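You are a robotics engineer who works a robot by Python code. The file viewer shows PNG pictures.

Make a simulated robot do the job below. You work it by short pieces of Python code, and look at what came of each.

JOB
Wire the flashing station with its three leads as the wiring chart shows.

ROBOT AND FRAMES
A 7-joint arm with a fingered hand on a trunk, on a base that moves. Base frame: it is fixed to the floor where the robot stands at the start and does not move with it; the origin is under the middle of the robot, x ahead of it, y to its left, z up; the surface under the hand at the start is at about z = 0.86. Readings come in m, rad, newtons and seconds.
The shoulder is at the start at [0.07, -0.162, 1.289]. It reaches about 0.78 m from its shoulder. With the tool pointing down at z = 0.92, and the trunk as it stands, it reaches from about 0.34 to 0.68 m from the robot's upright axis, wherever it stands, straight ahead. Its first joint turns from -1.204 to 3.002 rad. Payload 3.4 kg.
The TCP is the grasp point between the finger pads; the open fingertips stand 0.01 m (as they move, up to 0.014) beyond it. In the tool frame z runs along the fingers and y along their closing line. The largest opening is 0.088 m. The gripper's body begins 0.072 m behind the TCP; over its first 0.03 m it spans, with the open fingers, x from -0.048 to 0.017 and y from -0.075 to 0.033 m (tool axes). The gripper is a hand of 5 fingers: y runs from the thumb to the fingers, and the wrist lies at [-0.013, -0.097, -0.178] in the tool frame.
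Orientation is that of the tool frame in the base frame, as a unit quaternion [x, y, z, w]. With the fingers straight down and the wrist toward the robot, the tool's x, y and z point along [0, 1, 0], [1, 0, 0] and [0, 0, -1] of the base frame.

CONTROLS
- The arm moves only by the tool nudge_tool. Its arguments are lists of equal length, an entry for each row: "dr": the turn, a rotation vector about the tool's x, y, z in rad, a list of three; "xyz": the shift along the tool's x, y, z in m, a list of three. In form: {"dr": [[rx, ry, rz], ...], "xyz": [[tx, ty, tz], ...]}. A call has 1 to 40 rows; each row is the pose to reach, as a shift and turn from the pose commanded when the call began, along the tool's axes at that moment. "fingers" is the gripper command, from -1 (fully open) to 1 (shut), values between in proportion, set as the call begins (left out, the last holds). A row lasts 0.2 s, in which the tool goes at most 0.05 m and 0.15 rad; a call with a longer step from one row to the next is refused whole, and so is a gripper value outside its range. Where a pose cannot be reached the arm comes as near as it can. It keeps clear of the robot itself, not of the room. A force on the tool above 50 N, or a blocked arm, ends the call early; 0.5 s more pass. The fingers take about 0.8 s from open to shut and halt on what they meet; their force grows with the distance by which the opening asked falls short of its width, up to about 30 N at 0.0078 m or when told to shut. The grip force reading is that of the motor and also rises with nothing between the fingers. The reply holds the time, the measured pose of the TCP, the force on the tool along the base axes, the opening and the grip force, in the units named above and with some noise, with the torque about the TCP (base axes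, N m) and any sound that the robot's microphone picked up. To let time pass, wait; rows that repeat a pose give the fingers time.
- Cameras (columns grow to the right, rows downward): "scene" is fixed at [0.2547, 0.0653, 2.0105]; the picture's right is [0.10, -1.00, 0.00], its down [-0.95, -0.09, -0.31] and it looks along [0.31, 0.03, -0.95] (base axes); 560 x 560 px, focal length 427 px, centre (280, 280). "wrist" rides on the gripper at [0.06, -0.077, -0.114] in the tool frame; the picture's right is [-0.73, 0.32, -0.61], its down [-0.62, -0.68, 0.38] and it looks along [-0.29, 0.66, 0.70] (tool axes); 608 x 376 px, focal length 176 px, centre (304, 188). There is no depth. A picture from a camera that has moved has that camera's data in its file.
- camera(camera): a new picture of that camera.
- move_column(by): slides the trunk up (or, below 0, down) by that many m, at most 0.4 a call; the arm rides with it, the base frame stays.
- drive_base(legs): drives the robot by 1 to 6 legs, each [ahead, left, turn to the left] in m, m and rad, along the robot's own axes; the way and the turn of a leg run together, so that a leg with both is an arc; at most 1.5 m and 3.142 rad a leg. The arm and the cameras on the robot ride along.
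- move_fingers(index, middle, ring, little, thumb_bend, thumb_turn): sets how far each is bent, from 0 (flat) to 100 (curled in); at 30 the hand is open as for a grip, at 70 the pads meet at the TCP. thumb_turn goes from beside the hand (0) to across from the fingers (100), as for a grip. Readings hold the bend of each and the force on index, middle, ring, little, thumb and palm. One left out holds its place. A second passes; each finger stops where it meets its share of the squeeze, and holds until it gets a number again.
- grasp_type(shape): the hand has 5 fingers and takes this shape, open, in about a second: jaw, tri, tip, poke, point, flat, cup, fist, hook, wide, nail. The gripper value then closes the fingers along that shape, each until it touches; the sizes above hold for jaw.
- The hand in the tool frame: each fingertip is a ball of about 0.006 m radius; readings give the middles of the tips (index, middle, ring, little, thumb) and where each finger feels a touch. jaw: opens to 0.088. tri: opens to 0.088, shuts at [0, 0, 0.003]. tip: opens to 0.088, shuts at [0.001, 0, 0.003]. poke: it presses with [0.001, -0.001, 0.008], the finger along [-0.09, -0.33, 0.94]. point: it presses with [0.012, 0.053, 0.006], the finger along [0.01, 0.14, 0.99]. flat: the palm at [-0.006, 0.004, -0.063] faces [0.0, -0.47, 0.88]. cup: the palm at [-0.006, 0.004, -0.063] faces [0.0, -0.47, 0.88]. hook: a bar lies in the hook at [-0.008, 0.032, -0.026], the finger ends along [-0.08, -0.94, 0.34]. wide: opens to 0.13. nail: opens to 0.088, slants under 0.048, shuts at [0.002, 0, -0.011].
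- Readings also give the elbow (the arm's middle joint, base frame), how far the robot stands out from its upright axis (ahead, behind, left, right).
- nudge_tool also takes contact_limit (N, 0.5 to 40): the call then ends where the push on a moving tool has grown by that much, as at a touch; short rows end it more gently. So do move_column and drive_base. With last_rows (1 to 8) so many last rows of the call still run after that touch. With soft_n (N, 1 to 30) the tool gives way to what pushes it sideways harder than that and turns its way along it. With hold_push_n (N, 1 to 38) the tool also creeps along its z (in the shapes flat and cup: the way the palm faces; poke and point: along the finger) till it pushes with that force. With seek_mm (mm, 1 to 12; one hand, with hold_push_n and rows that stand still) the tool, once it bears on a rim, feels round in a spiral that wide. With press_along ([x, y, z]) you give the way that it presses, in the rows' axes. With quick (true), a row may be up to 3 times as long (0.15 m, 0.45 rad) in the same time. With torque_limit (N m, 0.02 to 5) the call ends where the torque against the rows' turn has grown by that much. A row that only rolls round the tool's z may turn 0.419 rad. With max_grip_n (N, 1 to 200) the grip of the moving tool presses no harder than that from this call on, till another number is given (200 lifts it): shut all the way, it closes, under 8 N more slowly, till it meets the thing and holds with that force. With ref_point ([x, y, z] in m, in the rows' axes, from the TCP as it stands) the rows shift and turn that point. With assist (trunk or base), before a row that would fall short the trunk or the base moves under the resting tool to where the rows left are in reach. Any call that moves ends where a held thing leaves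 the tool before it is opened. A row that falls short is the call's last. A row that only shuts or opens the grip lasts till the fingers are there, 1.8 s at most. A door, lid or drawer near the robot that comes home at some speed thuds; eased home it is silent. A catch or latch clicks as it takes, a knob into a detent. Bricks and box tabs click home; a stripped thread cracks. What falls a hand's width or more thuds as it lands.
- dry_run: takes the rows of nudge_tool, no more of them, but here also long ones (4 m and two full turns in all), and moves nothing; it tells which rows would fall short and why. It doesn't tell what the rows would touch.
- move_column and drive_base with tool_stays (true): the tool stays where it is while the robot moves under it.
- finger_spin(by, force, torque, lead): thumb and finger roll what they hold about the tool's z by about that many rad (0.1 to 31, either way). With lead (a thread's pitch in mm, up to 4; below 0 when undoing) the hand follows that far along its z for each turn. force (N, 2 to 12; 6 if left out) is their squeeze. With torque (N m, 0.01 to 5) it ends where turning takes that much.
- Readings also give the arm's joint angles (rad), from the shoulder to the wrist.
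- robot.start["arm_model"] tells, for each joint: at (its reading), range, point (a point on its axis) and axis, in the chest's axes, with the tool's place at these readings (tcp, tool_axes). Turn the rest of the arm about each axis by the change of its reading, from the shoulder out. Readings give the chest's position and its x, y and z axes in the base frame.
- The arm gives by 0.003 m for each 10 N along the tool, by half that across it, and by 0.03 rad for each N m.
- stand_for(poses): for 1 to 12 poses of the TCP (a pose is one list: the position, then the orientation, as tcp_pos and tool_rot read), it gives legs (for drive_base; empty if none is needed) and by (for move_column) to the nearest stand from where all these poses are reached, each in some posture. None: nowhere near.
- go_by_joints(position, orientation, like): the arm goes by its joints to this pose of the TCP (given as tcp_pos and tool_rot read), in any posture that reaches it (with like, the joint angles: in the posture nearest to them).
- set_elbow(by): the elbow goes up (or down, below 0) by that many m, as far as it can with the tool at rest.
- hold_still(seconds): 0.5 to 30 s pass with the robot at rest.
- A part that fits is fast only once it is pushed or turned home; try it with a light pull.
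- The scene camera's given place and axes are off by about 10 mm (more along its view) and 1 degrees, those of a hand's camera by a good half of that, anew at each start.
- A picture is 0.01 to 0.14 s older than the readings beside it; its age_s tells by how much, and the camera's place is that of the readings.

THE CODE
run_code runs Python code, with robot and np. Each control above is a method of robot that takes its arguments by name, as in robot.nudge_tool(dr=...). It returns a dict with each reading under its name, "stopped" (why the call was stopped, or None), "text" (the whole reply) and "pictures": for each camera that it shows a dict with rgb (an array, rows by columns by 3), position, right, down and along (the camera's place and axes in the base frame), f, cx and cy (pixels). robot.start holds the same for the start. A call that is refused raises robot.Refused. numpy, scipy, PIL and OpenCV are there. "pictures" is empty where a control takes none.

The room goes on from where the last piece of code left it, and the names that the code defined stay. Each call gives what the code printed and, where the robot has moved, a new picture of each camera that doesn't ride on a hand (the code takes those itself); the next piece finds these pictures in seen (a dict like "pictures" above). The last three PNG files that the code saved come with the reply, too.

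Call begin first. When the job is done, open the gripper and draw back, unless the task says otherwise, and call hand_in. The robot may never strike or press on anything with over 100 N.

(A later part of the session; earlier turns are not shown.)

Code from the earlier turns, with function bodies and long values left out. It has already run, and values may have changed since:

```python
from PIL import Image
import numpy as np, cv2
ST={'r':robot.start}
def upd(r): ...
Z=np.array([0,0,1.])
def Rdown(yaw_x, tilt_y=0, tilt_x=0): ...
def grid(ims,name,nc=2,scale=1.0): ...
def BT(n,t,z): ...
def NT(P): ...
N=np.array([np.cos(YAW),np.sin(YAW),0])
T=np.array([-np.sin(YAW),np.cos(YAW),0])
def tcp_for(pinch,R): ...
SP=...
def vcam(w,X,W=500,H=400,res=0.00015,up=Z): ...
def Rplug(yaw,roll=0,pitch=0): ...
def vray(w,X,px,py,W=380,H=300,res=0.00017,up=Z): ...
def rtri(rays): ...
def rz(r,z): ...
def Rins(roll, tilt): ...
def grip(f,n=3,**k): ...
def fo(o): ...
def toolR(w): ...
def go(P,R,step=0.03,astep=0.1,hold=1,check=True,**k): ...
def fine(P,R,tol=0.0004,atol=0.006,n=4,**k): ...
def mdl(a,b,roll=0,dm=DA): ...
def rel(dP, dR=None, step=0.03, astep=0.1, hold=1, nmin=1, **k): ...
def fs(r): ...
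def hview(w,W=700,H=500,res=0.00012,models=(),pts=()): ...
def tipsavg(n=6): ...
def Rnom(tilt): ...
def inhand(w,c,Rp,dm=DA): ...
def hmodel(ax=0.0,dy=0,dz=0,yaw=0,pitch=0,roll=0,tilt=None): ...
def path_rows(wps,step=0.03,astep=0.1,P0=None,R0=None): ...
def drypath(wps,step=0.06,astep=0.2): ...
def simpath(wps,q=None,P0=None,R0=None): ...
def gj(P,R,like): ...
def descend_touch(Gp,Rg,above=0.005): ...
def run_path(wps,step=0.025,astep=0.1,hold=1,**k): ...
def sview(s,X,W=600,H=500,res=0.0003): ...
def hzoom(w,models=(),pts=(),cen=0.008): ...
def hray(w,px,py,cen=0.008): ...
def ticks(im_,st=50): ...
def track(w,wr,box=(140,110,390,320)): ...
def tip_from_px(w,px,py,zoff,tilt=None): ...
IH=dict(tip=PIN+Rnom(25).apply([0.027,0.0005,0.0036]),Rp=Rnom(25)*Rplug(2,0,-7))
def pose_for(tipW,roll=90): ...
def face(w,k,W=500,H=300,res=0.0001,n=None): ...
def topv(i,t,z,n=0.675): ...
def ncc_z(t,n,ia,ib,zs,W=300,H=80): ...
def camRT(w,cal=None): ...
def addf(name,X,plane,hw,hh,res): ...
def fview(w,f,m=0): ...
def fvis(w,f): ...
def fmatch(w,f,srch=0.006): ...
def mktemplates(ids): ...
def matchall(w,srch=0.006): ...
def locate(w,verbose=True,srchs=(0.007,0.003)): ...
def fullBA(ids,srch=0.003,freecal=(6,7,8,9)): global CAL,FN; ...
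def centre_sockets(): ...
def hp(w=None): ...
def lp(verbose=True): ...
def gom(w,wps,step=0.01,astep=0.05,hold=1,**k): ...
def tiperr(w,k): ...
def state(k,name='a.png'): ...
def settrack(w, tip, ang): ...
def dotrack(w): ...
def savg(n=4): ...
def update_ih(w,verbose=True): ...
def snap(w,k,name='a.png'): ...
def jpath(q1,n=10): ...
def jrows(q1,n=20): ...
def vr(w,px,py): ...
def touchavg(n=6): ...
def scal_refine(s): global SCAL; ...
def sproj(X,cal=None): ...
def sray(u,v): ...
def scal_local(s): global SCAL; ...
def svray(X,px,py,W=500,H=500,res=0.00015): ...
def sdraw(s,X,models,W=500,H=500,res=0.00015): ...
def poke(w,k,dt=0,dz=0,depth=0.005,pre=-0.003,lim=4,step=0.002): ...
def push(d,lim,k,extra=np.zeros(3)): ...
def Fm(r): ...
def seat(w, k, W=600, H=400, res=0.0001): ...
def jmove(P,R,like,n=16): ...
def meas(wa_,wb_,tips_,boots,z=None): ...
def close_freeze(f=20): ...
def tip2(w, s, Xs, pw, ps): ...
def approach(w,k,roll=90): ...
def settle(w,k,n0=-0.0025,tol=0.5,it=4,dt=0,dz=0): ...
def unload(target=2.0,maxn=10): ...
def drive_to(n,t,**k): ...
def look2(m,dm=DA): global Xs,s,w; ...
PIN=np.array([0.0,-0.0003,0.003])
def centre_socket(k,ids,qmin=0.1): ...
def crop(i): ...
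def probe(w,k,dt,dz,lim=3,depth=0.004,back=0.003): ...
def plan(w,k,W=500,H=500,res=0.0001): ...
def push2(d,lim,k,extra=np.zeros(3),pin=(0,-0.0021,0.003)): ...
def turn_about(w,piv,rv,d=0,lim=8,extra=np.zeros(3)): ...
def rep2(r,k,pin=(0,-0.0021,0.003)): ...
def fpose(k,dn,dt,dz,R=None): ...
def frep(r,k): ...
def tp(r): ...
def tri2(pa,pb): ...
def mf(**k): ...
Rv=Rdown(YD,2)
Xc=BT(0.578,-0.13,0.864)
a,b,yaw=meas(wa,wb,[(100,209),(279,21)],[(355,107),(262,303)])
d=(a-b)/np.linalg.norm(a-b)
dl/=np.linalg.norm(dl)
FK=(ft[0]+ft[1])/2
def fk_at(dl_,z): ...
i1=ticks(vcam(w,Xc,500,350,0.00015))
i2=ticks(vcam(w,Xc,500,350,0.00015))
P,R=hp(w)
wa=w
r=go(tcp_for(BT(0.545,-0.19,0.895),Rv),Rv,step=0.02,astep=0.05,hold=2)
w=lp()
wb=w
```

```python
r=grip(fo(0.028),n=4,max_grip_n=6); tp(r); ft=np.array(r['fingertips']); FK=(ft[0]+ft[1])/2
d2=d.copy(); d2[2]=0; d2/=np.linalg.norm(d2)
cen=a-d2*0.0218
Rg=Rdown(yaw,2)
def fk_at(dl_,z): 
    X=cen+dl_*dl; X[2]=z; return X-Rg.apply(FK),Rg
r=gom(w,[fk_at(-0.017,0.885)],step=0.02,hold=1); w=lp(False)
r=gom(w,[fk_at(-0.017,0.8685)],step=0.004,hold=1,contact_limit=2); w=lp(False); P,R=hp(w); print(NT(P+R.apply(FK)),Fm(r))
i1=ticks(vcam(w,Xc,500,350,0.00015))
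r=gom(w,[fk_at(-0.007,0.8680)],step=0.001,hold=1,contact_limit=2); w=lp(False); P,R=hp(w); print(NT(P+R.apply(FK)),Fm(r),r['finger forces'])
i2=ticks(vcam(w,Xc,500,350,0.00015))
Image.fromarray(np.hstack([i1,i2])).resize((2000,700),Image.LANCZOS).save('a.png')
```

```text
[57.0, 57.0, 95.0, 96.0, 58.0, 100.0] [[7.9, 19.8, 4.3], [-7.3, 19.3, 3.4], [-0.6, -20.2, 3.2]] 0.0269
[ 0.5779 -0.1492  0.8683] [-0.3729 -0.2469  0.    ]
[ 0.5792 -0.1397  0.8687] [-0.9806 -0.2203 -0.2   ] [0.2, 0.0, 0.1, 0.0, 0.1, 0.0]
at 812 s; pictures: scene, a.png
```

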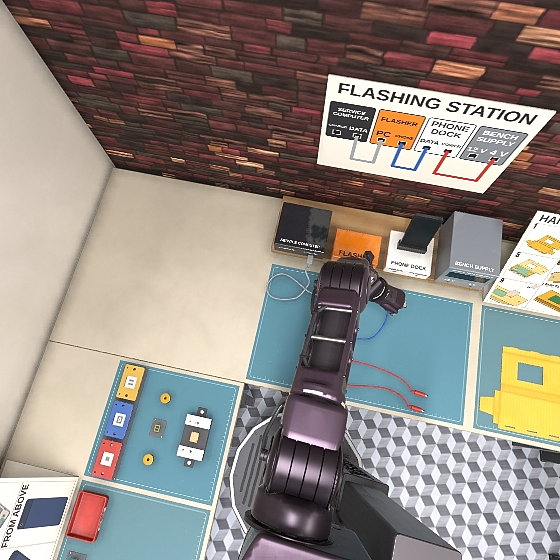

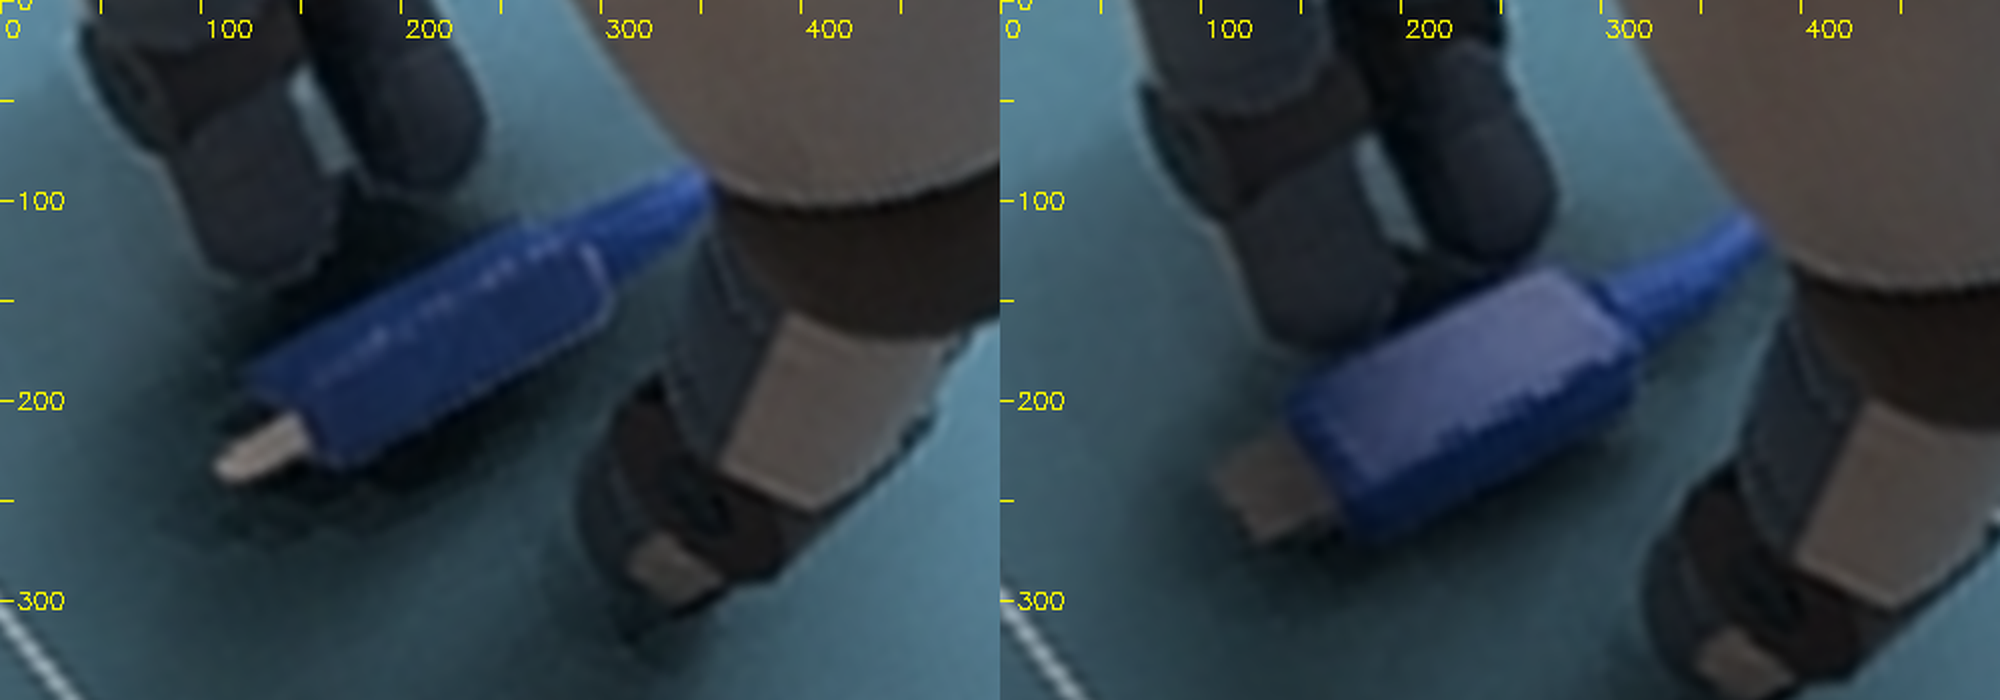

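```python
r=rel(-0.005*Z,step=0.001,hold=0,contact_limit=2); print(Fm(r),r['finger forces'])
r=grip(1,n=8,max_grip_n=5,hold_push_n=2.5); fs(r); tp(r)
w=lp(False); i1=ticks(hzoom(w))
r=grip(1,n=5,max_grip_n=14,hold_push_n=2.0); fs(r); tp(r)
w=lp(False); i2=ticks(hzoom(w)); P,R=hp(w); print(NT(P+R.apply(PIN)))
Image.fromarray(np.hstack([i1,i2])).save('a.png')
```

```text
STOPPED stopped in row 6: the force on the tool changed by as much as was asked; the commanded pos [-0.2, 0.2, 0.7]
[-0.2227  0.1743  0.7   ] [0.1, 0.1, 0.0, 0.0, 0.2, 0.1]
{'opening': 0.0094, 'grip_force': 4.7, 'finger forces': [4.9, 1.8, 0.0, 0.1, 5.1, 0.0], 'contact_force': [-0.2, -1.1, 3.4], 'mean force': [-0.58, -0.74, 2.65]} [0.0079, 0.0093, 0.004] [0.0003, -0.0123, 0.0027] [('touch', [[0.0062, 0.0075, 0.0056], [-0.0083, 0.0072, 0.0013], None, None, [0.0014, -0.0079, 0.0042]])]
[67.0, 66.0, 100.0, 100.0, 65.0, 100.0] [[7.9, 9.3, 4.0], [-7.2, 11.3, 2.3], [0.3, -12.3, 2.7]] 0.0094
{'opening': 0.0086, 'grip_force': 14.4, 'finger forces': [10.0, 5.1, 0.0, 0.1, 12.6, 0.0], 'contact_force': [1.1, 0.1, 2.2], 'mean force': [0.47, -0.41, 2.65]} [0.0072, 0.0081, 0.0032] [0.0001, -0.0114, 0.0022] [('touch', [[0.0055, 0.0066, 0.0051], [-0.0083, 0.0065, 0.0025], None, None, [0.0001, -0.0064, 0.0032]])]
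[67.0, 68.0, 100.0, 100.0, 65.0, 100.0] [[7.2, 8.1, 3.2], [-7.7, 10.3, 2.2], [0.1, -11.4, 2.2]] 0.0086
[ 0.5802 -0.1207  0.8665]
at 818 s; pictures: scene, a.png
```

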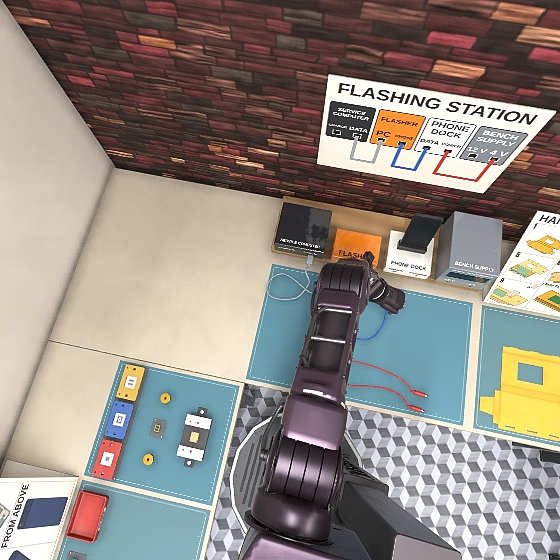

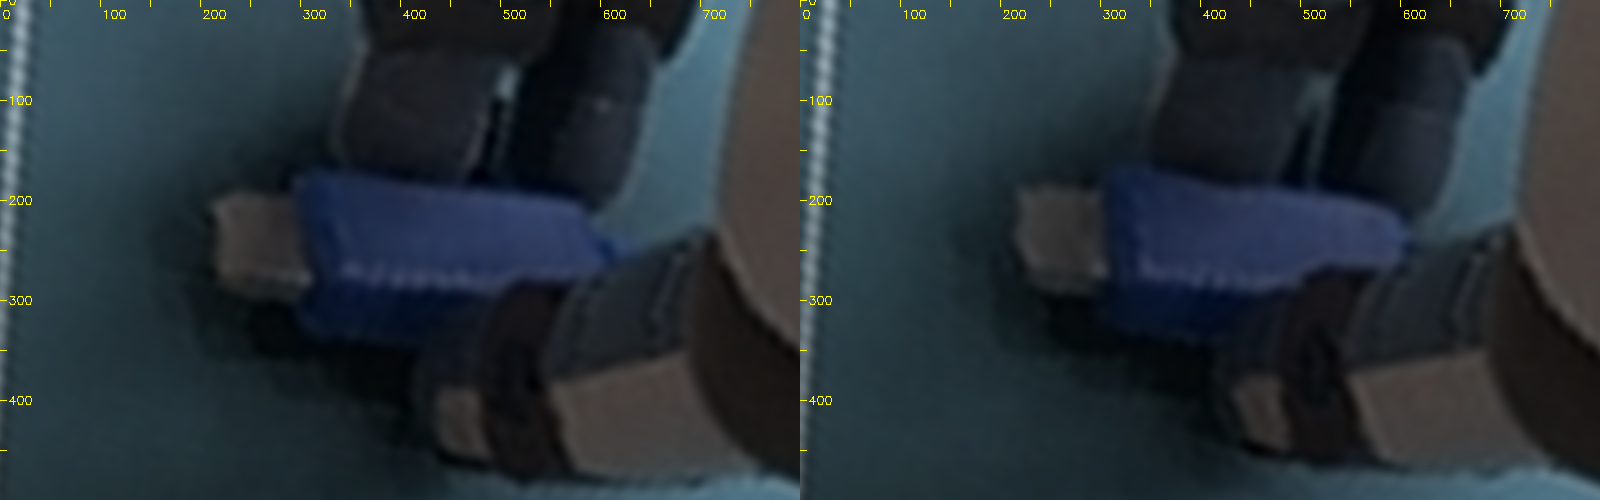

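```python
r=grip(1,n=5,max_grip_n=24,hold_push_n=2.0); fs(r); tp(r)
r=upd(robot.move_fingers(little=100)); tp(r)
r=rel(0.005*Z,step=0.002,hold=3); tp(r); print(r['finger forces'],r.get('touch'))
w=lp(False); i1=ticks(hzoom(w))
r=mf(thumb_turn=98)
r=upd(robot.hold_still(seconds=1)); tp(r); print(r['finger forces'])
w=lp(False); i2=ticks(hzoom(w))
Image.fromarray(np.hstack([i1,i2])).save('a.png')
```

```text
{'opening': 0.0046, 'grip_force': 24.3, 'finger forces': [9.3, 13.5, 0.0, 0.1, 23.6, 0.0], 'contact_force': [-0.8, 0.2, 2.2], 'mean force': [0.18, -0.43, 1.62]} [0.0087, 0.0047, 0.0019] [-0.0036, -0.0093, 0.002] [('touch', [[0.0088, 0.0014, 0.0024], [-0.0053, 0.0074, 0.0014], None, None, [-0.0027, -0.0069, 0.0014]])]
[70.0, 67.0, 100.0, 100.0, 65.0, 100.0] [[8.7, 4.7, 1.9], [-3.9, 9.9, 1.9], [-3.6, -9.3, 2.0]] 0.0046
[67.0, 70.0, 100.0, 100.0, 66.0, 100.0] [[8.1, 8.9, 4.8], [-9.3, 6.7, 0.9], [0.6, -8.2, 1.4]] 0.005
[66.0, 70.0, 100.0, 100.0, 66.0, 100.0] [[9.2, 9.5, 3.9], [-9.3, 6.7, 0.9], [0.6, -8.2, 1.4]] 0.0049
[11.1, 11.5, 0.0, 0.1, 20.5, 0.0] [[0.0081, 0.0057, 0.0023], [-0.0094, 0.0061, 0.0017], None, None, [0.0001, -0.0051, 0.0026]]
[62.0, 71.0, 100.0, 100.0, 67.0, 99.0] [[11.0, 11.7, 3.9], [-12.4, 4.4, 1.5], [7.0, -7.0, 0.7]] 0.0055
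    F [-0.2 -0.2 -0.3] [14.0, 7.0, 0.0, 0.0, 20.2, 0.0] tq [-0.01  0.05  0.02] [[0.0115, 0.0085, 0.0045], [-0.0119, 0.0023, 0.0046], None, None, [0.005, -0.0041, 0.0024]]
[62.0, 71.0, 100.0, 100.0, 67.0, 99.0] [[11.0, 11.7, 3.9], [-12.3, 4.7, 0.7], [3.5, -7.0, 1.4]] 0.0056
[13.1, 8.1, 0.0, 0.0, 20.3, 0.0]
at 825 s; pictures: scene, a.png
```

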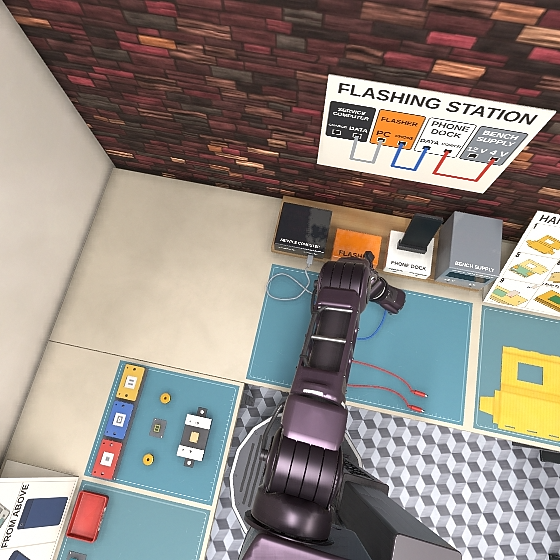

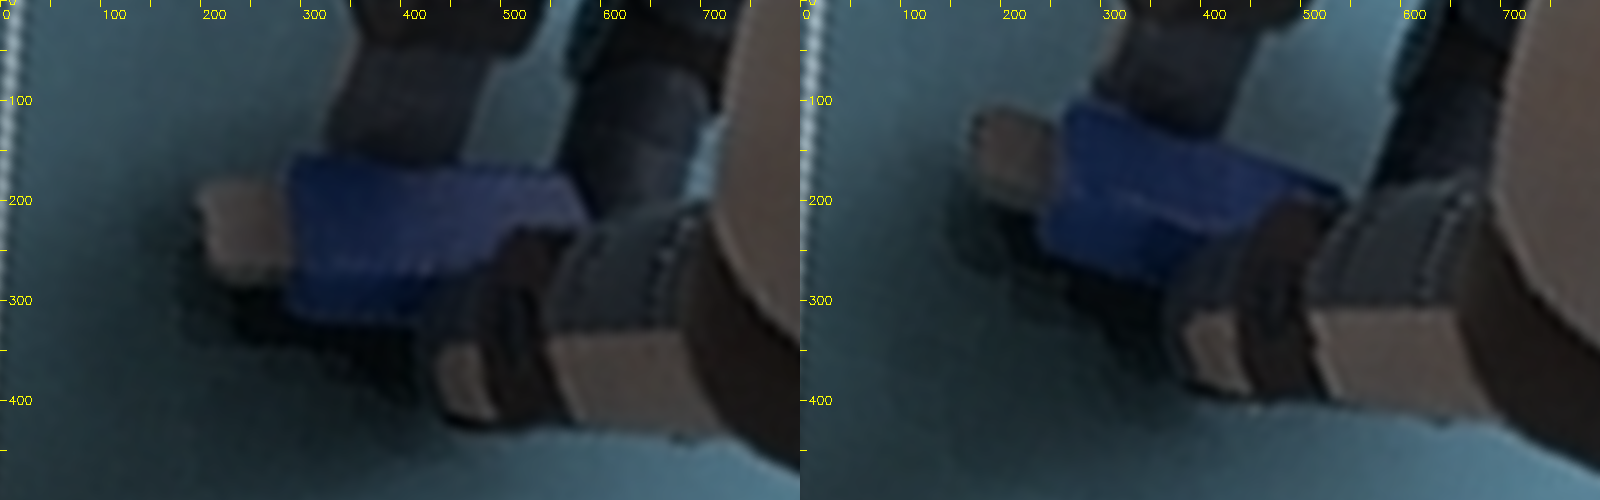

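```python
r=rel(-0.007*Z,step=0.001,hold=0,contact_limit=2); print(Fm(r))
r=grip(fo(0.028),n=5,max_grip_n=6); tp(r)
r=rel(0.02*Z,step=0.005,hold=1)
w=lp(False); wa=w; Xc=BT(0.58,-0.123,0.865)
r=go(tcp_for(BT(0.545,-0.19,0.895),Rv),Rv,step=0.02,astep=0.05,hold=2)
w=lp(); wb=w
Image.fromarray(np.hstack([ticks(vcam(wa,Xc,500,350,0.00015)),ticks(vcam(wb,Xc,500,350,0.00015))])).resize((2000,700),Image.LANCZOS).save('a.png')
```

```text
STOPPED stopped in row 6: the force on the tool changed by as much as was asked; the commanded pos [-0.1, -0.9, 0.7]
[ 0.0096 -0.9055  0.7   ]
[57.0, 57.0, 95.0, 96.0, 57.0, 100.0] [[7.6, 19.7, 2.5], [-7.2, 20.7, 2.4], [0.4, -21.5, 2.7]] 0.0288
loc 564 dx mm [1.  1.4 2.5] rot deg [ 0.13 -0.07  0.2 ] n 13 med 0.05 {'s_dP': 0.0, 'l_dP': 0.0, 's_V12': 0.1, 'l_V12': 0.0, 'l_V4': 0.0, 'td2': 0.1, 'mTR': 0.1, 'tdd3': 0.1, 'tdd4': 0.0, 'tdd5': 0.1, 'm2TL': 0.0, 'dis0': 0.1, 'dis1': 0.0}
at 831 s; pictures: scene, a.png
```

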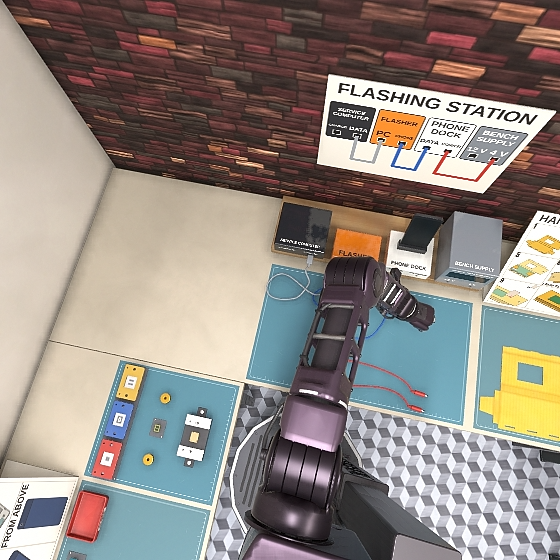

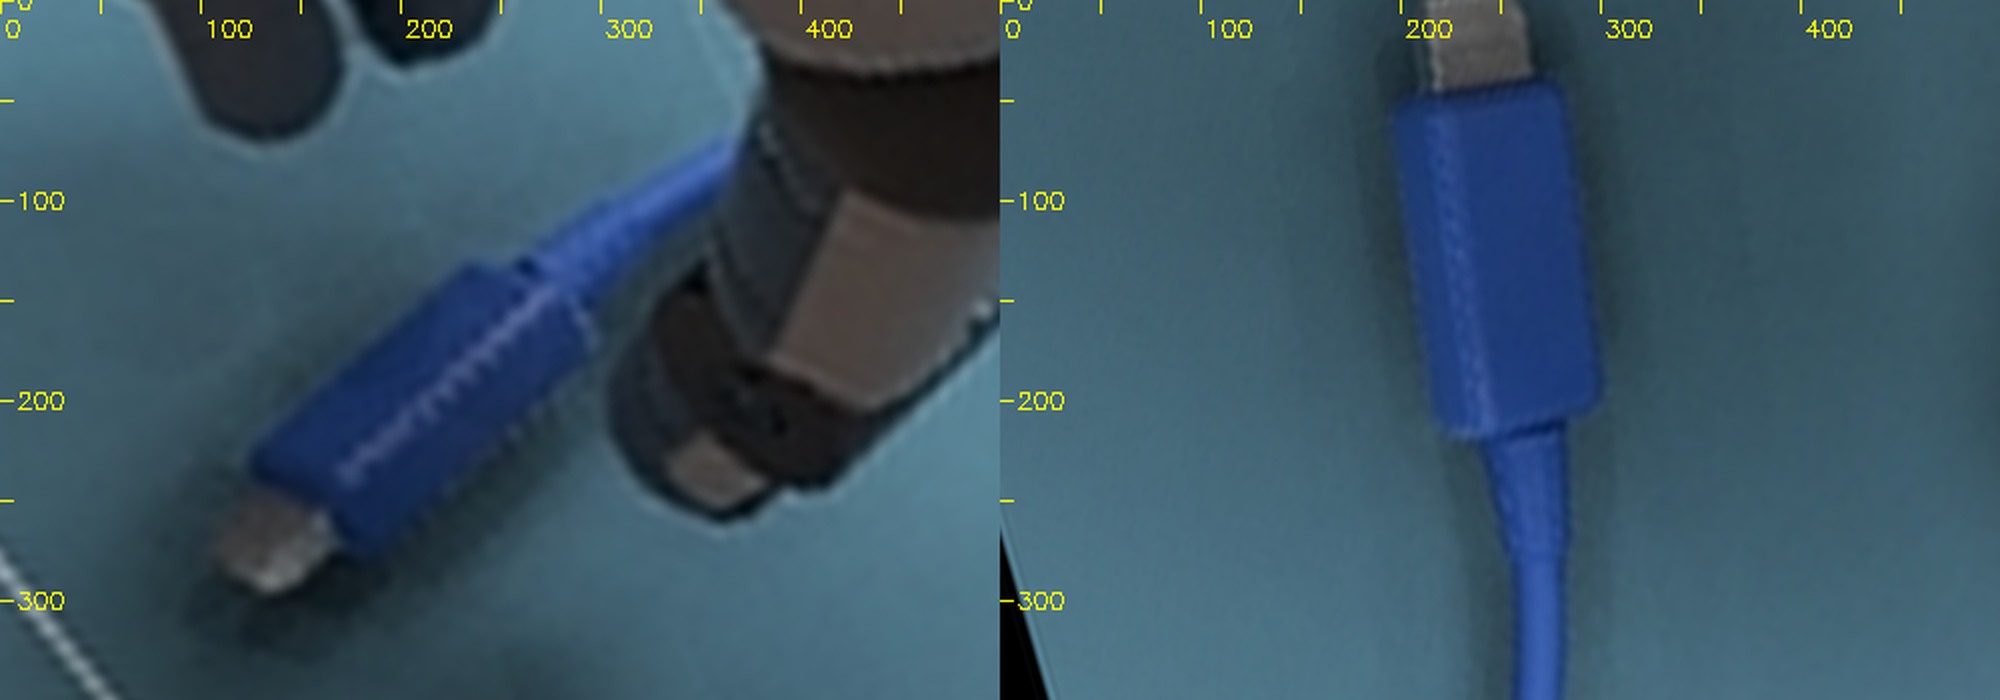

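```python
a,b,yaw=meas(wa,wb,[(118,286),(234,-4)],[(313,115),(270,275)])
d2=(a-b); d2[2]=0; d2/=np.linalg.norm(d2); dl=np.cross(Z,d2)
ft=np.array(ST['r']['fingertips']); FK=(ft[0]+ft[1])/2
cen=a-d2*0.0203
Rg=Rdown(yaw,2)
r=gom(w,[fk_at(-0.018,0.885)],step=0.02,hold=1); w=lp(False)
r=gom(w,[fk_at(-0.018,0.8685)],step=0.004,hold=1,contact_limit=2); w=lp(False); P,R=hp(w); print(NT(P+R.apply(FK)),Fm(r))
i1=ticks(hzoom(w))
r=gom(w,[fk_at(-0.0165,0.864)],step=0.001,hold=0,contact_limit=2); print(Fm(r))
r=grip(1,n=8,max_grip_n=5,hold_push_n=2.5); fs(r); tp(r)
w=lp(False); i2=ticks(hzoom(w))
Image.fromarray(np.hstack([i1,i2])).save('a.png')
```

```text
tri [ 0.6063 -0.1207  0.8642] [ 0.5641 -0.1263  0.8632] [0.0002 0.0002] [0.0001 0.0001] 0.04251295678155103
[ 0.6063 -0.1207  0.8642] [ 0.5641 -0.1263  0.8632] 0.04251295678155103 yaw 0.6458061621963636
[ 0.5895 -0.141   0.869 ] [0.3899 1.7601 0.6   ]
STOPPED stopped in row 4: the force on the tool changed by as much a [0.1, -0.3, -0.4]
[ 0.1356 -0.2857 -0.4   ]
{'opening': 0.0098, 'grip_force': 5.1, 'finger forces': [2.3, 2.7, 0.1, 0.0, 6.9, 0.0], 'contact_force': [-0.4, 0.4, 2.9], 'mean force': [0.47, 0.26, 2.35]} [0.0072, 0.0087, 0.0029] [-0.0008, -0.0115, 0.0028] [('touch', [[0.0077, 0.0054, 0.0017], [-0.0074, 0.006, 0.0036], None, None, [0.0008, -0.0106, 0.0055]])]
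[67.0, 67.0, 100.0, 100.0, 65.0, 100.0] [[7.2, 8.7, 2.9], [-8.3, 9.1, 3.1], [-0.8, -11.5, 2.8]] 0.0098
at 838 s; pictures: scene, a.png
```

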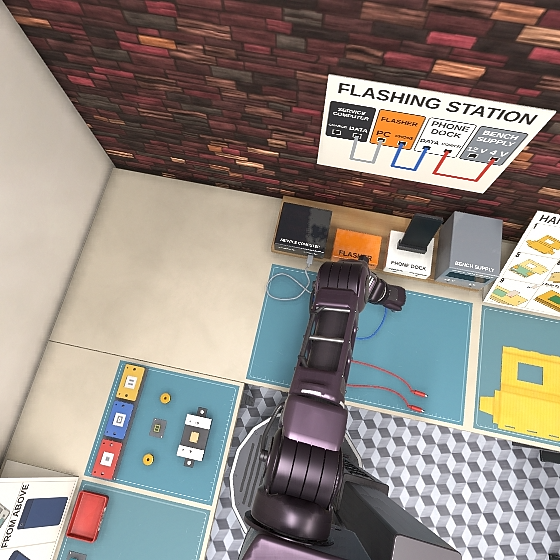

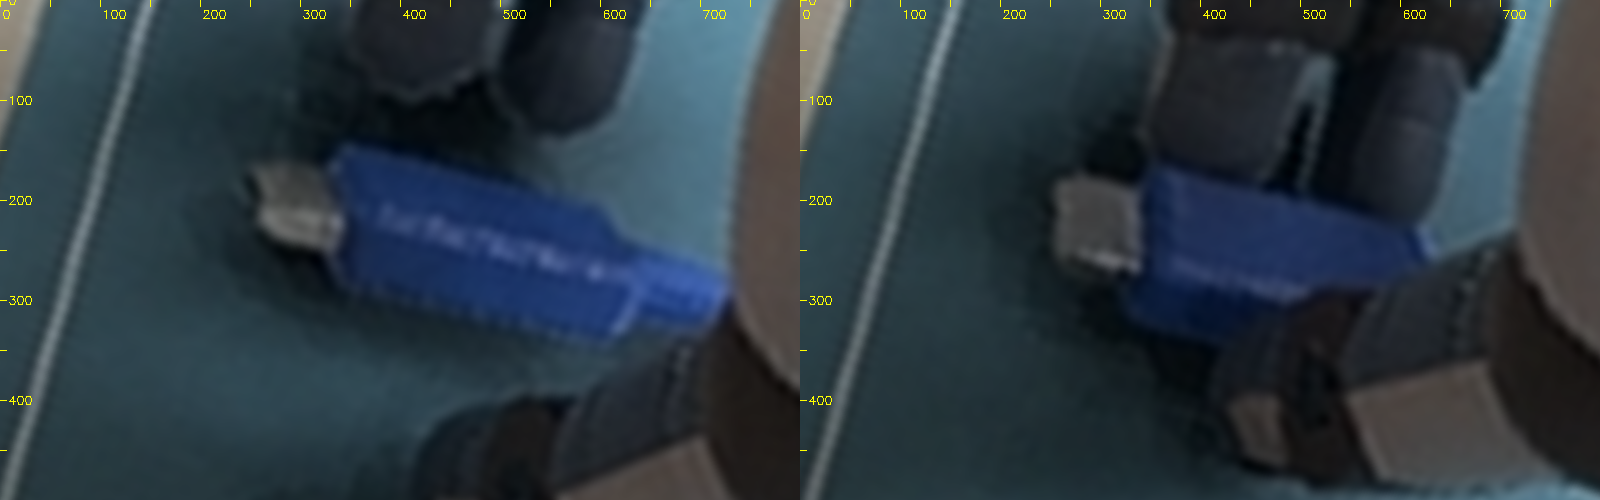

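```python
r=grip(1,n=4,max_grip_n=16,hold_push_n=2.5); fs(r); tp(r)
r=upd(robot.move_fingers(little=100)); tp(r)
w=lp(False); i1=ticks(hzoom(w)); P,R=hp(w); print(NT(P+R.apply(PIN)))
r=rel(0.012*Z,step=0.003,hold=3); tp(r); print(r['finger forces'],r.get('touch'))
w=lp(False); i2=ticks(hzoom(w))
Image.fromarray(np.hstack([i1,i2])).save('a.png')
DC=[0.025,0.0118,0.0072,0.0068,0.0083,0.0025]
grid([hzoom(w,[inhand(w,*hmodel(0.0005,0.0012,-0.001,0,0,rl,2),DC)])[80:420,150:700] for rl in (0,10,20)],'b.png',3)
```

```text
{'opening': 0.0078, 'grip_force': 16.1, 'finger forces': [8.5, 8.2, 0.0, 0.0, 15.4, 0.0], 'contact_force': [0.0, -0.1, 2.8], 'mean force': [-0.12, 0.5, 2.13]} [0.0072, 0.0087, 0.0029] [-0.0003, -0.0106, 0.0019] [('touch', [[0.0073, 0.006, 0.0031], [-0.0085, 0.0047, 0.0033], None, None, [0.0, -0.0087, 0.0033]])]
[67.0, 68.0, 100.0, 100.0, 65.0, 100.0] [[7.2, 8.7, 2.9], [-8.5, 8.4, 3.8], [-0.3, -10.6, 1.9]] 0.0078
[68.0, 68.0, 100.0, 100.0, 65.0, 100.0] [[7.2, 8.7, 2.9], [-8.5, 8.4, 3.8], [-0.3, -10.6, 1.9]] 0.0061
[ 0.5864 -0.1206  0.866 ]
[68.0, 68.0, 100.0, 100.0, 65.0, 100.0] [[7.2, 8.7, 2.9], [-8.5, 8.4, 3.8], [-0.3, -10.6, 1.9]] 0.0061
[7.8, 6.9, 0.1, 0.0, 14.8, 0.0] [[0.0067, 0.0049, 0.0032], [-0.0081, 0.0052, 0.0019], None, None, [0.0, -0.0071, 0.0026]]
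at 841 s; pictures: scene, a.png, b.png
```

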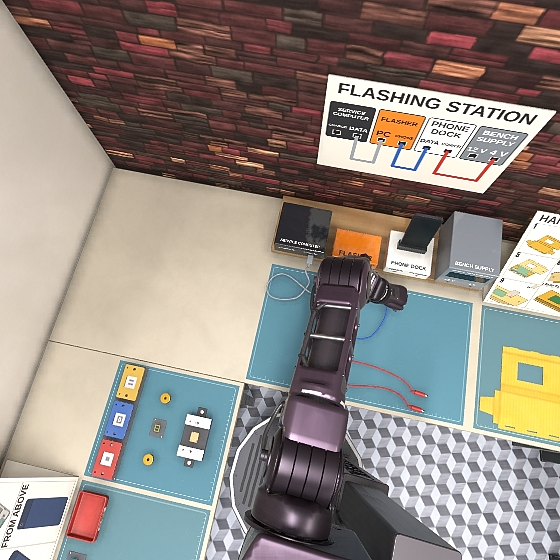

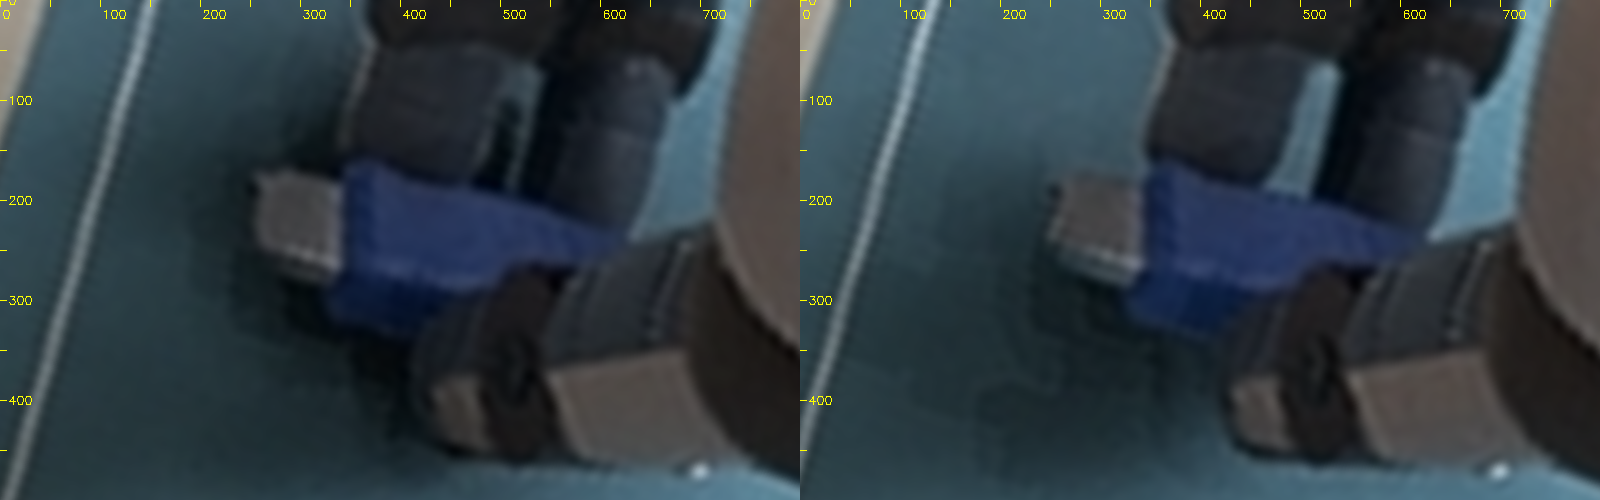

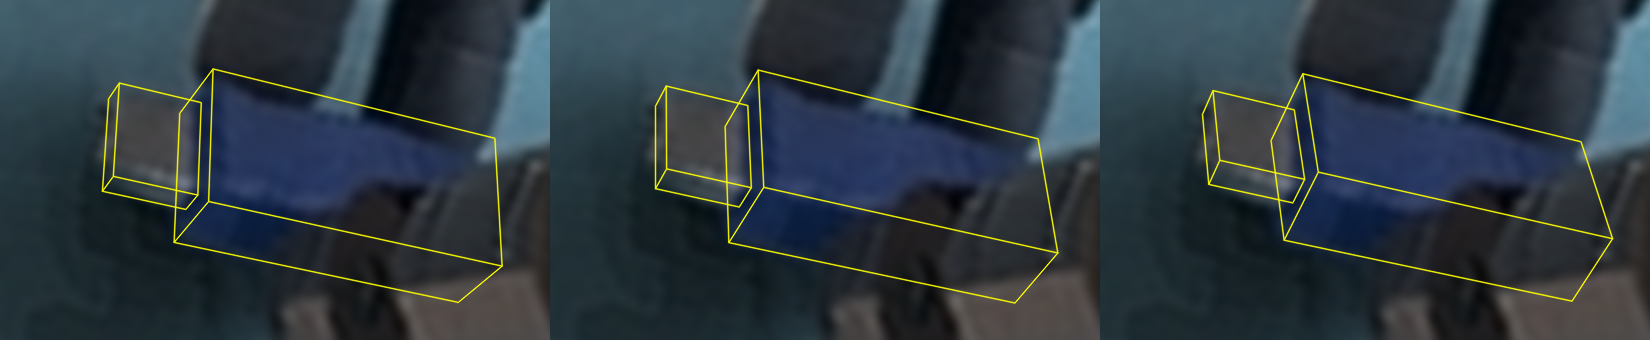

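```python
X,o=tip_from_px(w,253,212,-0.0016); print(X,o*1000)
IH['tip']=X; IH['Rp']=Rnom(2)*Rplug(0,5,0)
w=approach(w,'dD',roll=0)
w=settle(w,'dD'); snap(w,'dD'); tp(ST['r'])
Image.fromarray(plan(w,'dD',700,700,0.0001)).save('b.png')
```

```text
[ 0.0202 -0.0009  0.0053] [20.2325  0.5974 -1.6   ]
[0.106, 1.445, -1.888, 1.098, -1.094, 0.599, -0.564]
tip-socket mm (n,t,z) [-31.13   1.53   3.76] axis [ 1.    -0.002  0.004]
[0.042, 1.37, -1.847, 0.887, -0.913, 0.67, -0.764] [7.9, 6.8, 0.0, 0.0, 14.7, 0.0]
loc 572 dx mm [-0.4  1.   0.2] rot deg [ 0.06 -0.1   0.28] n 10 med 0.06 {'tf3': 0.2, 'td1': 0.0, 'td2': 0.1, 'mTR': 0.1, 'tdd1': 0.1, 'tdd2': 0.0, 'tdd3': 0.0, 'tdd4': 0.0, 'tdd5': 0.0, 'tff1': 0.2}
tip-socket mm (n,t,z) [-6.34  0.18  0.29] axis [ 1.    -0.002  0.001]
tip-socket mm (n,t,z) [-2.64 -0.14 -0.26] axis [ 1.    -0.002  0.009]
[68.0, 68.0, 100.0, 100.0, 65.0, 100.0] [[7.2, 8.7, 2.9], [-8.5, 8.4, 3.8], [-0.3, -10.6, 1.9]] 0.006
at 846 s; pictures: scene, a.png, b.png
```

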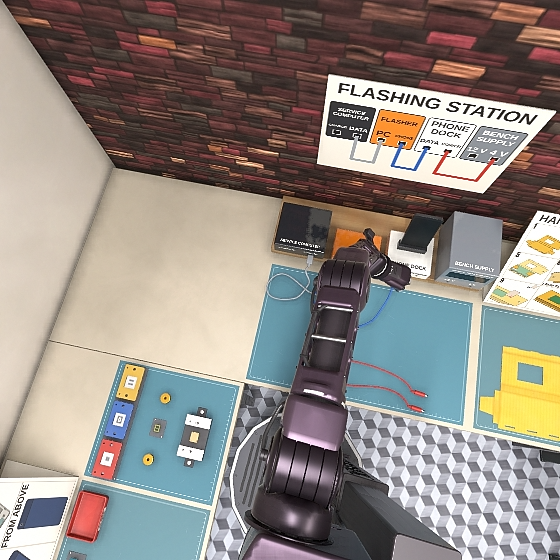

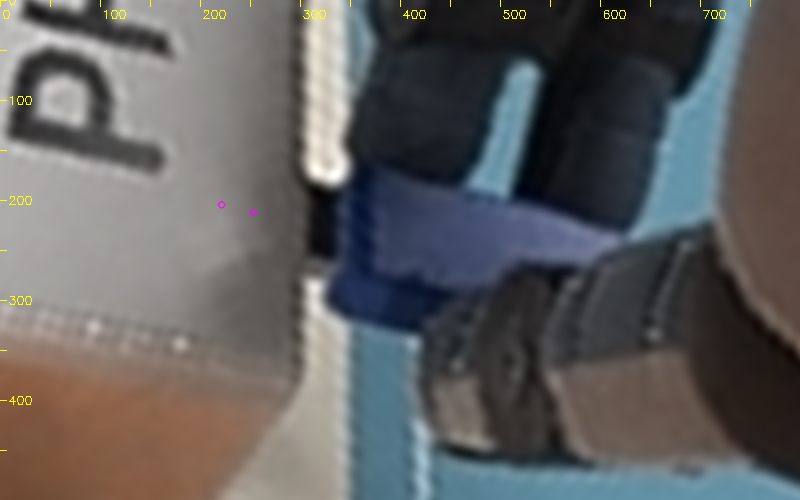

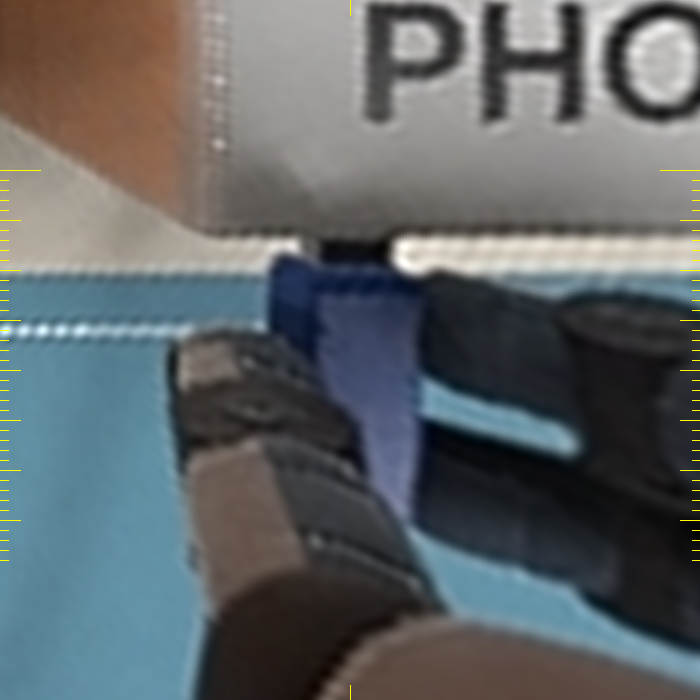

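```python
w,e,r=poke(w,'dD',depth=0.004,pre=None,lim=3.5,step=0.001); tp(r); snap(w,'dD')
Image.fromarray(plan(w,'dD',700,700,0.0001)).save('b.png')
```

```text
STOPPED stopped in row 8: the force on the tool changed by as much a [-2.3, 0.1, 0.5]
tip-socket mm (n,t,z) [ 2.16 -0.39 -0.09] axis [ 1.    -0.004 -0.003]
force [-2.2952 -0.179   0.5   ] [8.0, 7.3, 0.0, 0.0, 15.2, 0.0] []
[68.0, 68.0, 100.0, 100.0, 65.0, 100.0] [[7.2, 8.7, 2.9], [-8.6, 9.5, 3.3], [-1.0, -11.2, 2.1]] 0.0065
at 848 s; pictures: scene, a.png, b.png
```

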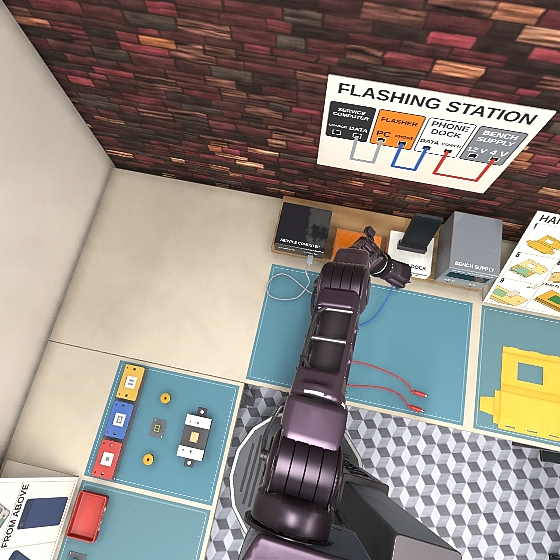

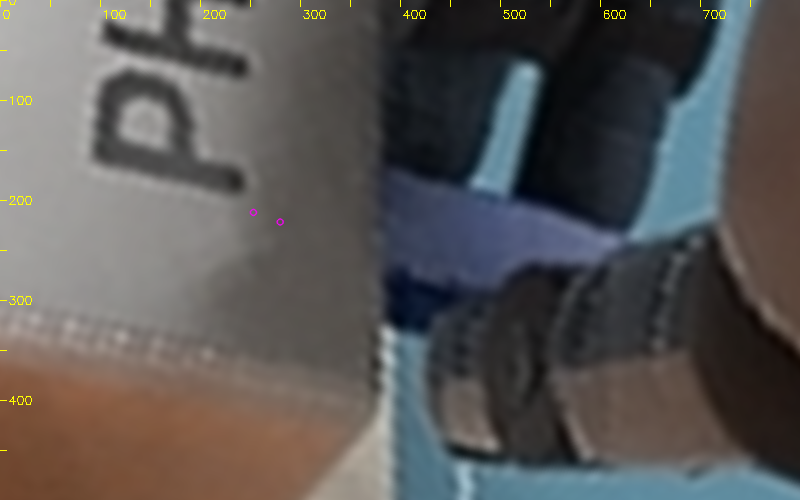

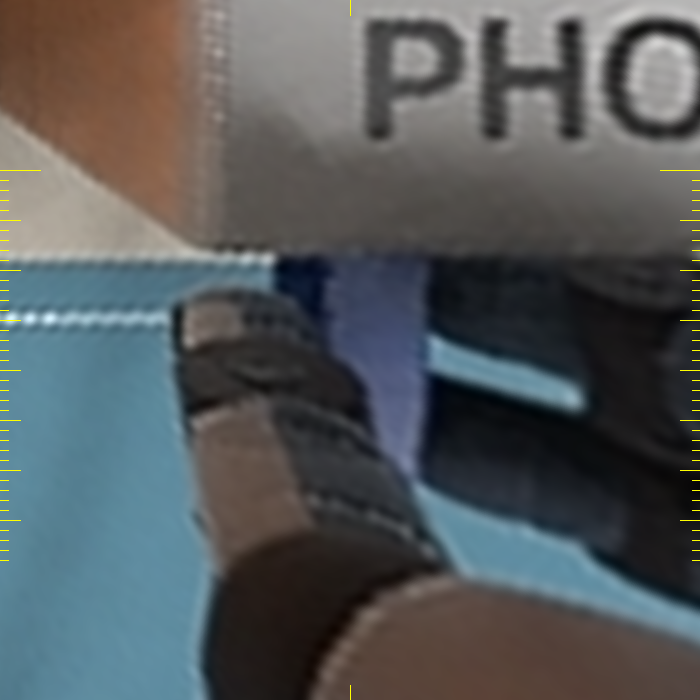

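```python
def push3(d,lim,k,extra=np.zeros(3)):
    r=rel(d*N+extra,step=0.001,hold=2,contact_limit=lim)
    w=lp(False); P,R=hp(w)
    print('F',Fm(r).round(1),r['finger forces'],'tips',np.round(np.array(r['fingertips'])[[0,1,4]]*1000,1).tolist(),[l for l in r['text'].split('\n') if 'heard' in l],'tip',(NT(P+R.apply(IH['tip'])-SP[k])*1000).round(1),'pinch',(NT(P+R.apply(PIN)-SP[k])*1000).round(1))
    return w,r
ims=[plan(w,'dD',450,500)]
w,r=push3(0.003,8,'dD'); ims.append(plan(w,'dD',450,500))
w,r=push3(0.002,6,'dD',extra=0.0003*T); ims.append(plan(w,'dD',450,500))
Image.fromarray(np.hstack(ims)).save('b.png')
```

```text
F [-5.2 -0.3  0.6] [8.0, 7.7, 0.0, 0.1, 15.1, 0.1] tips [[7.2, 8.7, 2.9], [-8.6, 9.5, 3.3], [-1.0, -11.2, 2.1]] [] tip [ 3.  -0.5  0.1] pinch [-17.3  -0.9   1.8]
F [-7.5 -1.2  0.4] [7.7, 8.2, 0.0, 0.0, 15.2, 0.0] tips [[7.5, 8.1, 3.9], [-8.9, 8.5, 3.4], [-1.3, -10.6, 1.7]] [] tip [ 4.  -0.8  0.4] pinch [-16.2  -1.2   2.2]
at 851 s; pictures: scene, b.png
```

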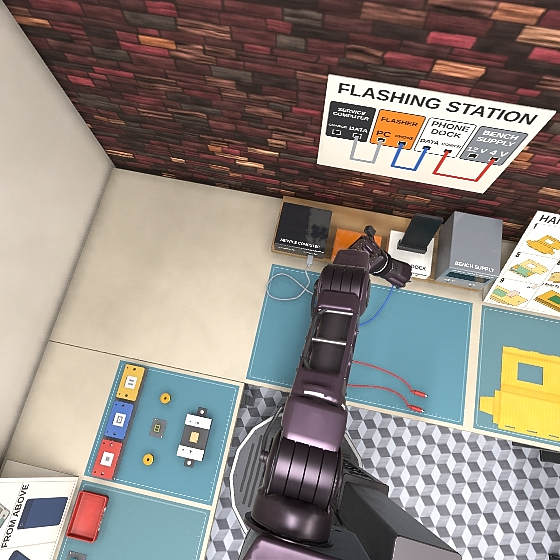

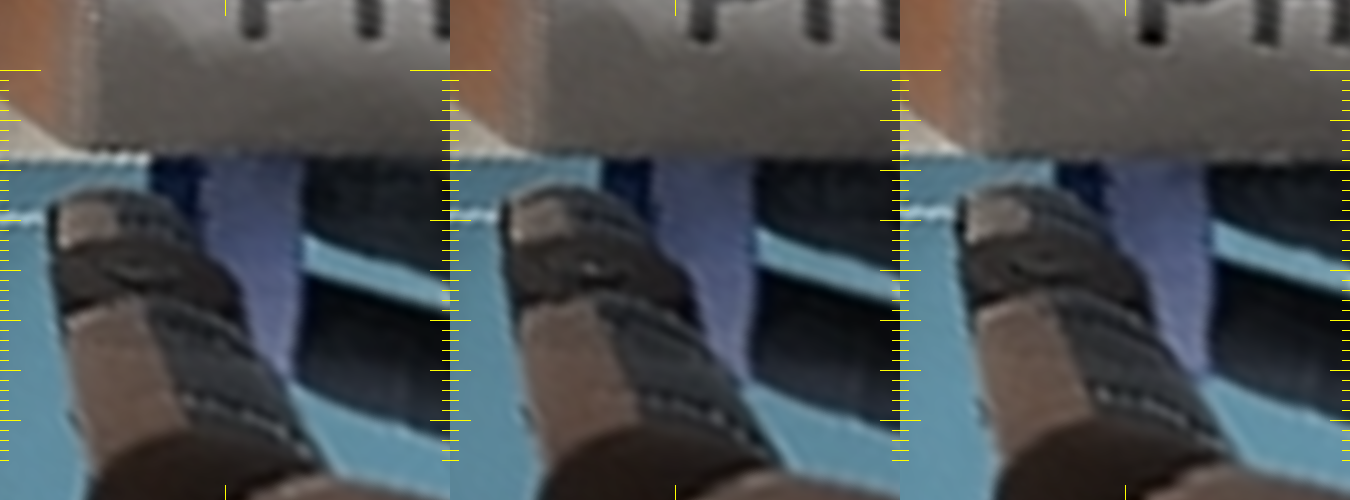

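```python
ims=[]
for i in range(3):
    w,r=push3(0.002,6,'dD',extra=0.0004*T); ims.append(plan(w,'dD',450,500))
    f=Fm(r)
    if f[0]<-12 or abs(f[1])>3.5: break
Image.fromarray(np.hstack(ims)).save('b.png')
```

```text
F [-8.8 -1.8  1.1] [7.8, 8.4, 0.0, 0.0, 15.2, 0.1] tips [[7.5, 8.1, 3.9], [-8.9, 8.5, 3.4], [-1.3, -10.6, 1.7]] [] tip [ 5.7 -0.6  0.2] pinch [-14.6  -0.9   2. ]
F [-11.5  -2.1   1.4] [8.8, 8.4, 0.0, 0.0, 14.8, 0.0] tips [[7.5, 8.1, 3.9], [-8.9, 8.5, 3.4], [-2.8, -11.2, 2.6]] [] tip [ 6.4 -0.4 -0.6] pinch [-13.8  -0.7   1.1]
F [-13.3  -2.2   1.1] [10.2, 8.4, 0.0, 0.0, 14.9, 0.0] tips [[7.5, 8.1, 3.9], [-8.9, 8.5, 3.4], [-2.8, -11.2, 2.6]] [] tip [ 7.1 -0.4 -0.6] pinch [-13.1  -0.7   1.2]
at 854 s; pictures: scene, b.png
```

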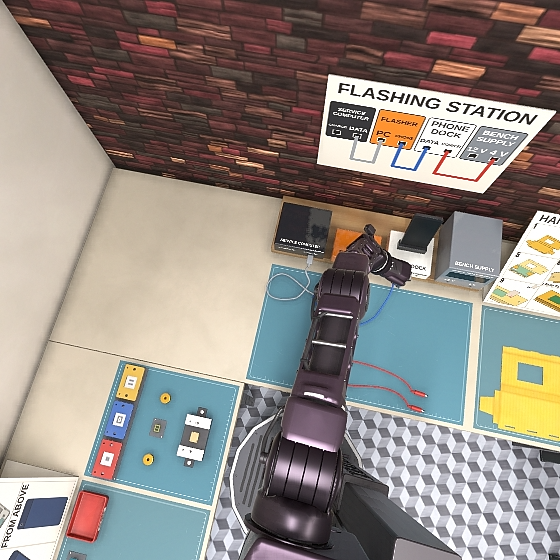

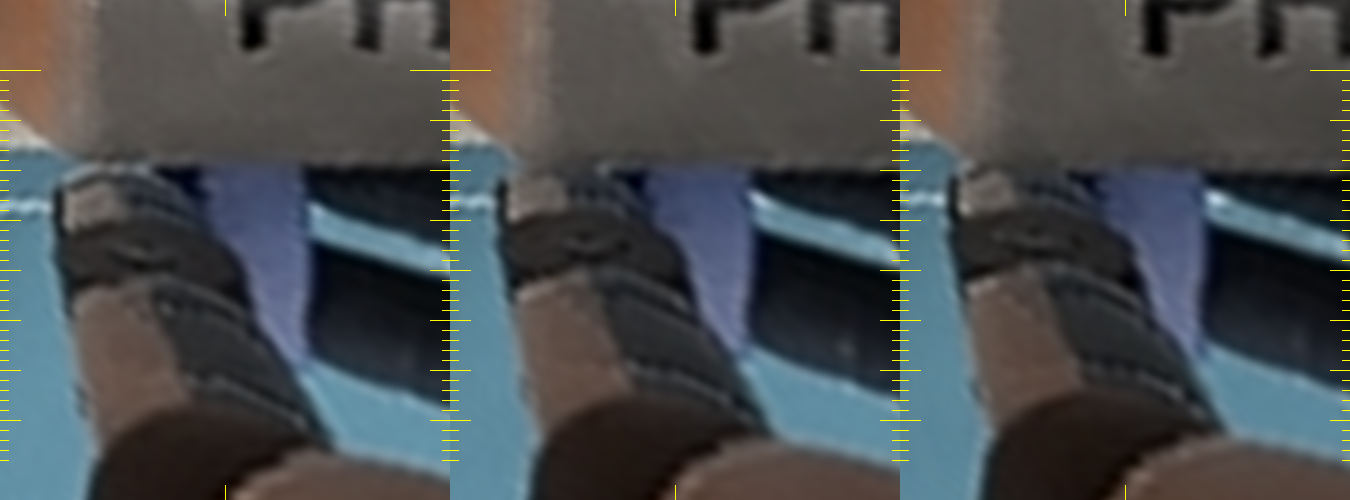

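```python
unload(1.0)
r=grip(fo(0.021),n=5,max_grip_n=6); fs(r)
r=rel(0.024*Z-0.002*N,step=0.004,hold=1,contact_limit=3)
w=lp(False)
r=gom(w,[(tcp_for(BT(0.585,-0.122,0.928),Rv),Rv)],step=0.015,astep=0.04,hold=2)
w=lp(); 
Image.fromarray(plan(w,'dD',700,700,0.0001)).save('b.png')
```

```text
[[-13.2, -2.2, 1.3], [-7.8, -1.7, -0.1], [-3.5, -1.7, -0.5], [-1.8, -1.6, 0.2], [-1.9, -0.2, 0.1], [2.6, 0.2, -0.1]]
{'opening': 0.0216, 'grip_force': 0.1, 'finger forces': [0.0, 0.0, 0.1, 0.0, 0.0, 0.1], 'contact_force': [-0.1, 0.1, -0.6], 'mean force': [0.63, 0.28, -0.09]} [0.0061, 0.015, 0.0032] [0.0002, -0.0185, 0.0021] []
loc 592 dx mm [-1.4  0.5  1.4] rot deg [ 0.15 -0.02  0.37] n 12 med 0.05 {'td0': 0.1, 'td1': 0.0, 'td2': 0.1, 'mTR': 0.2, 'tdd0': 0.1, 'tdd1': 0.0, 'tdd2': 0.0, 'tdd3': 0.0, 'tdd4': 0.0, 'tdd5': 0.0, 'tff1': 0.1, 'm2TL': 0.3}
at 868 s; pictures: scene, b.png
```

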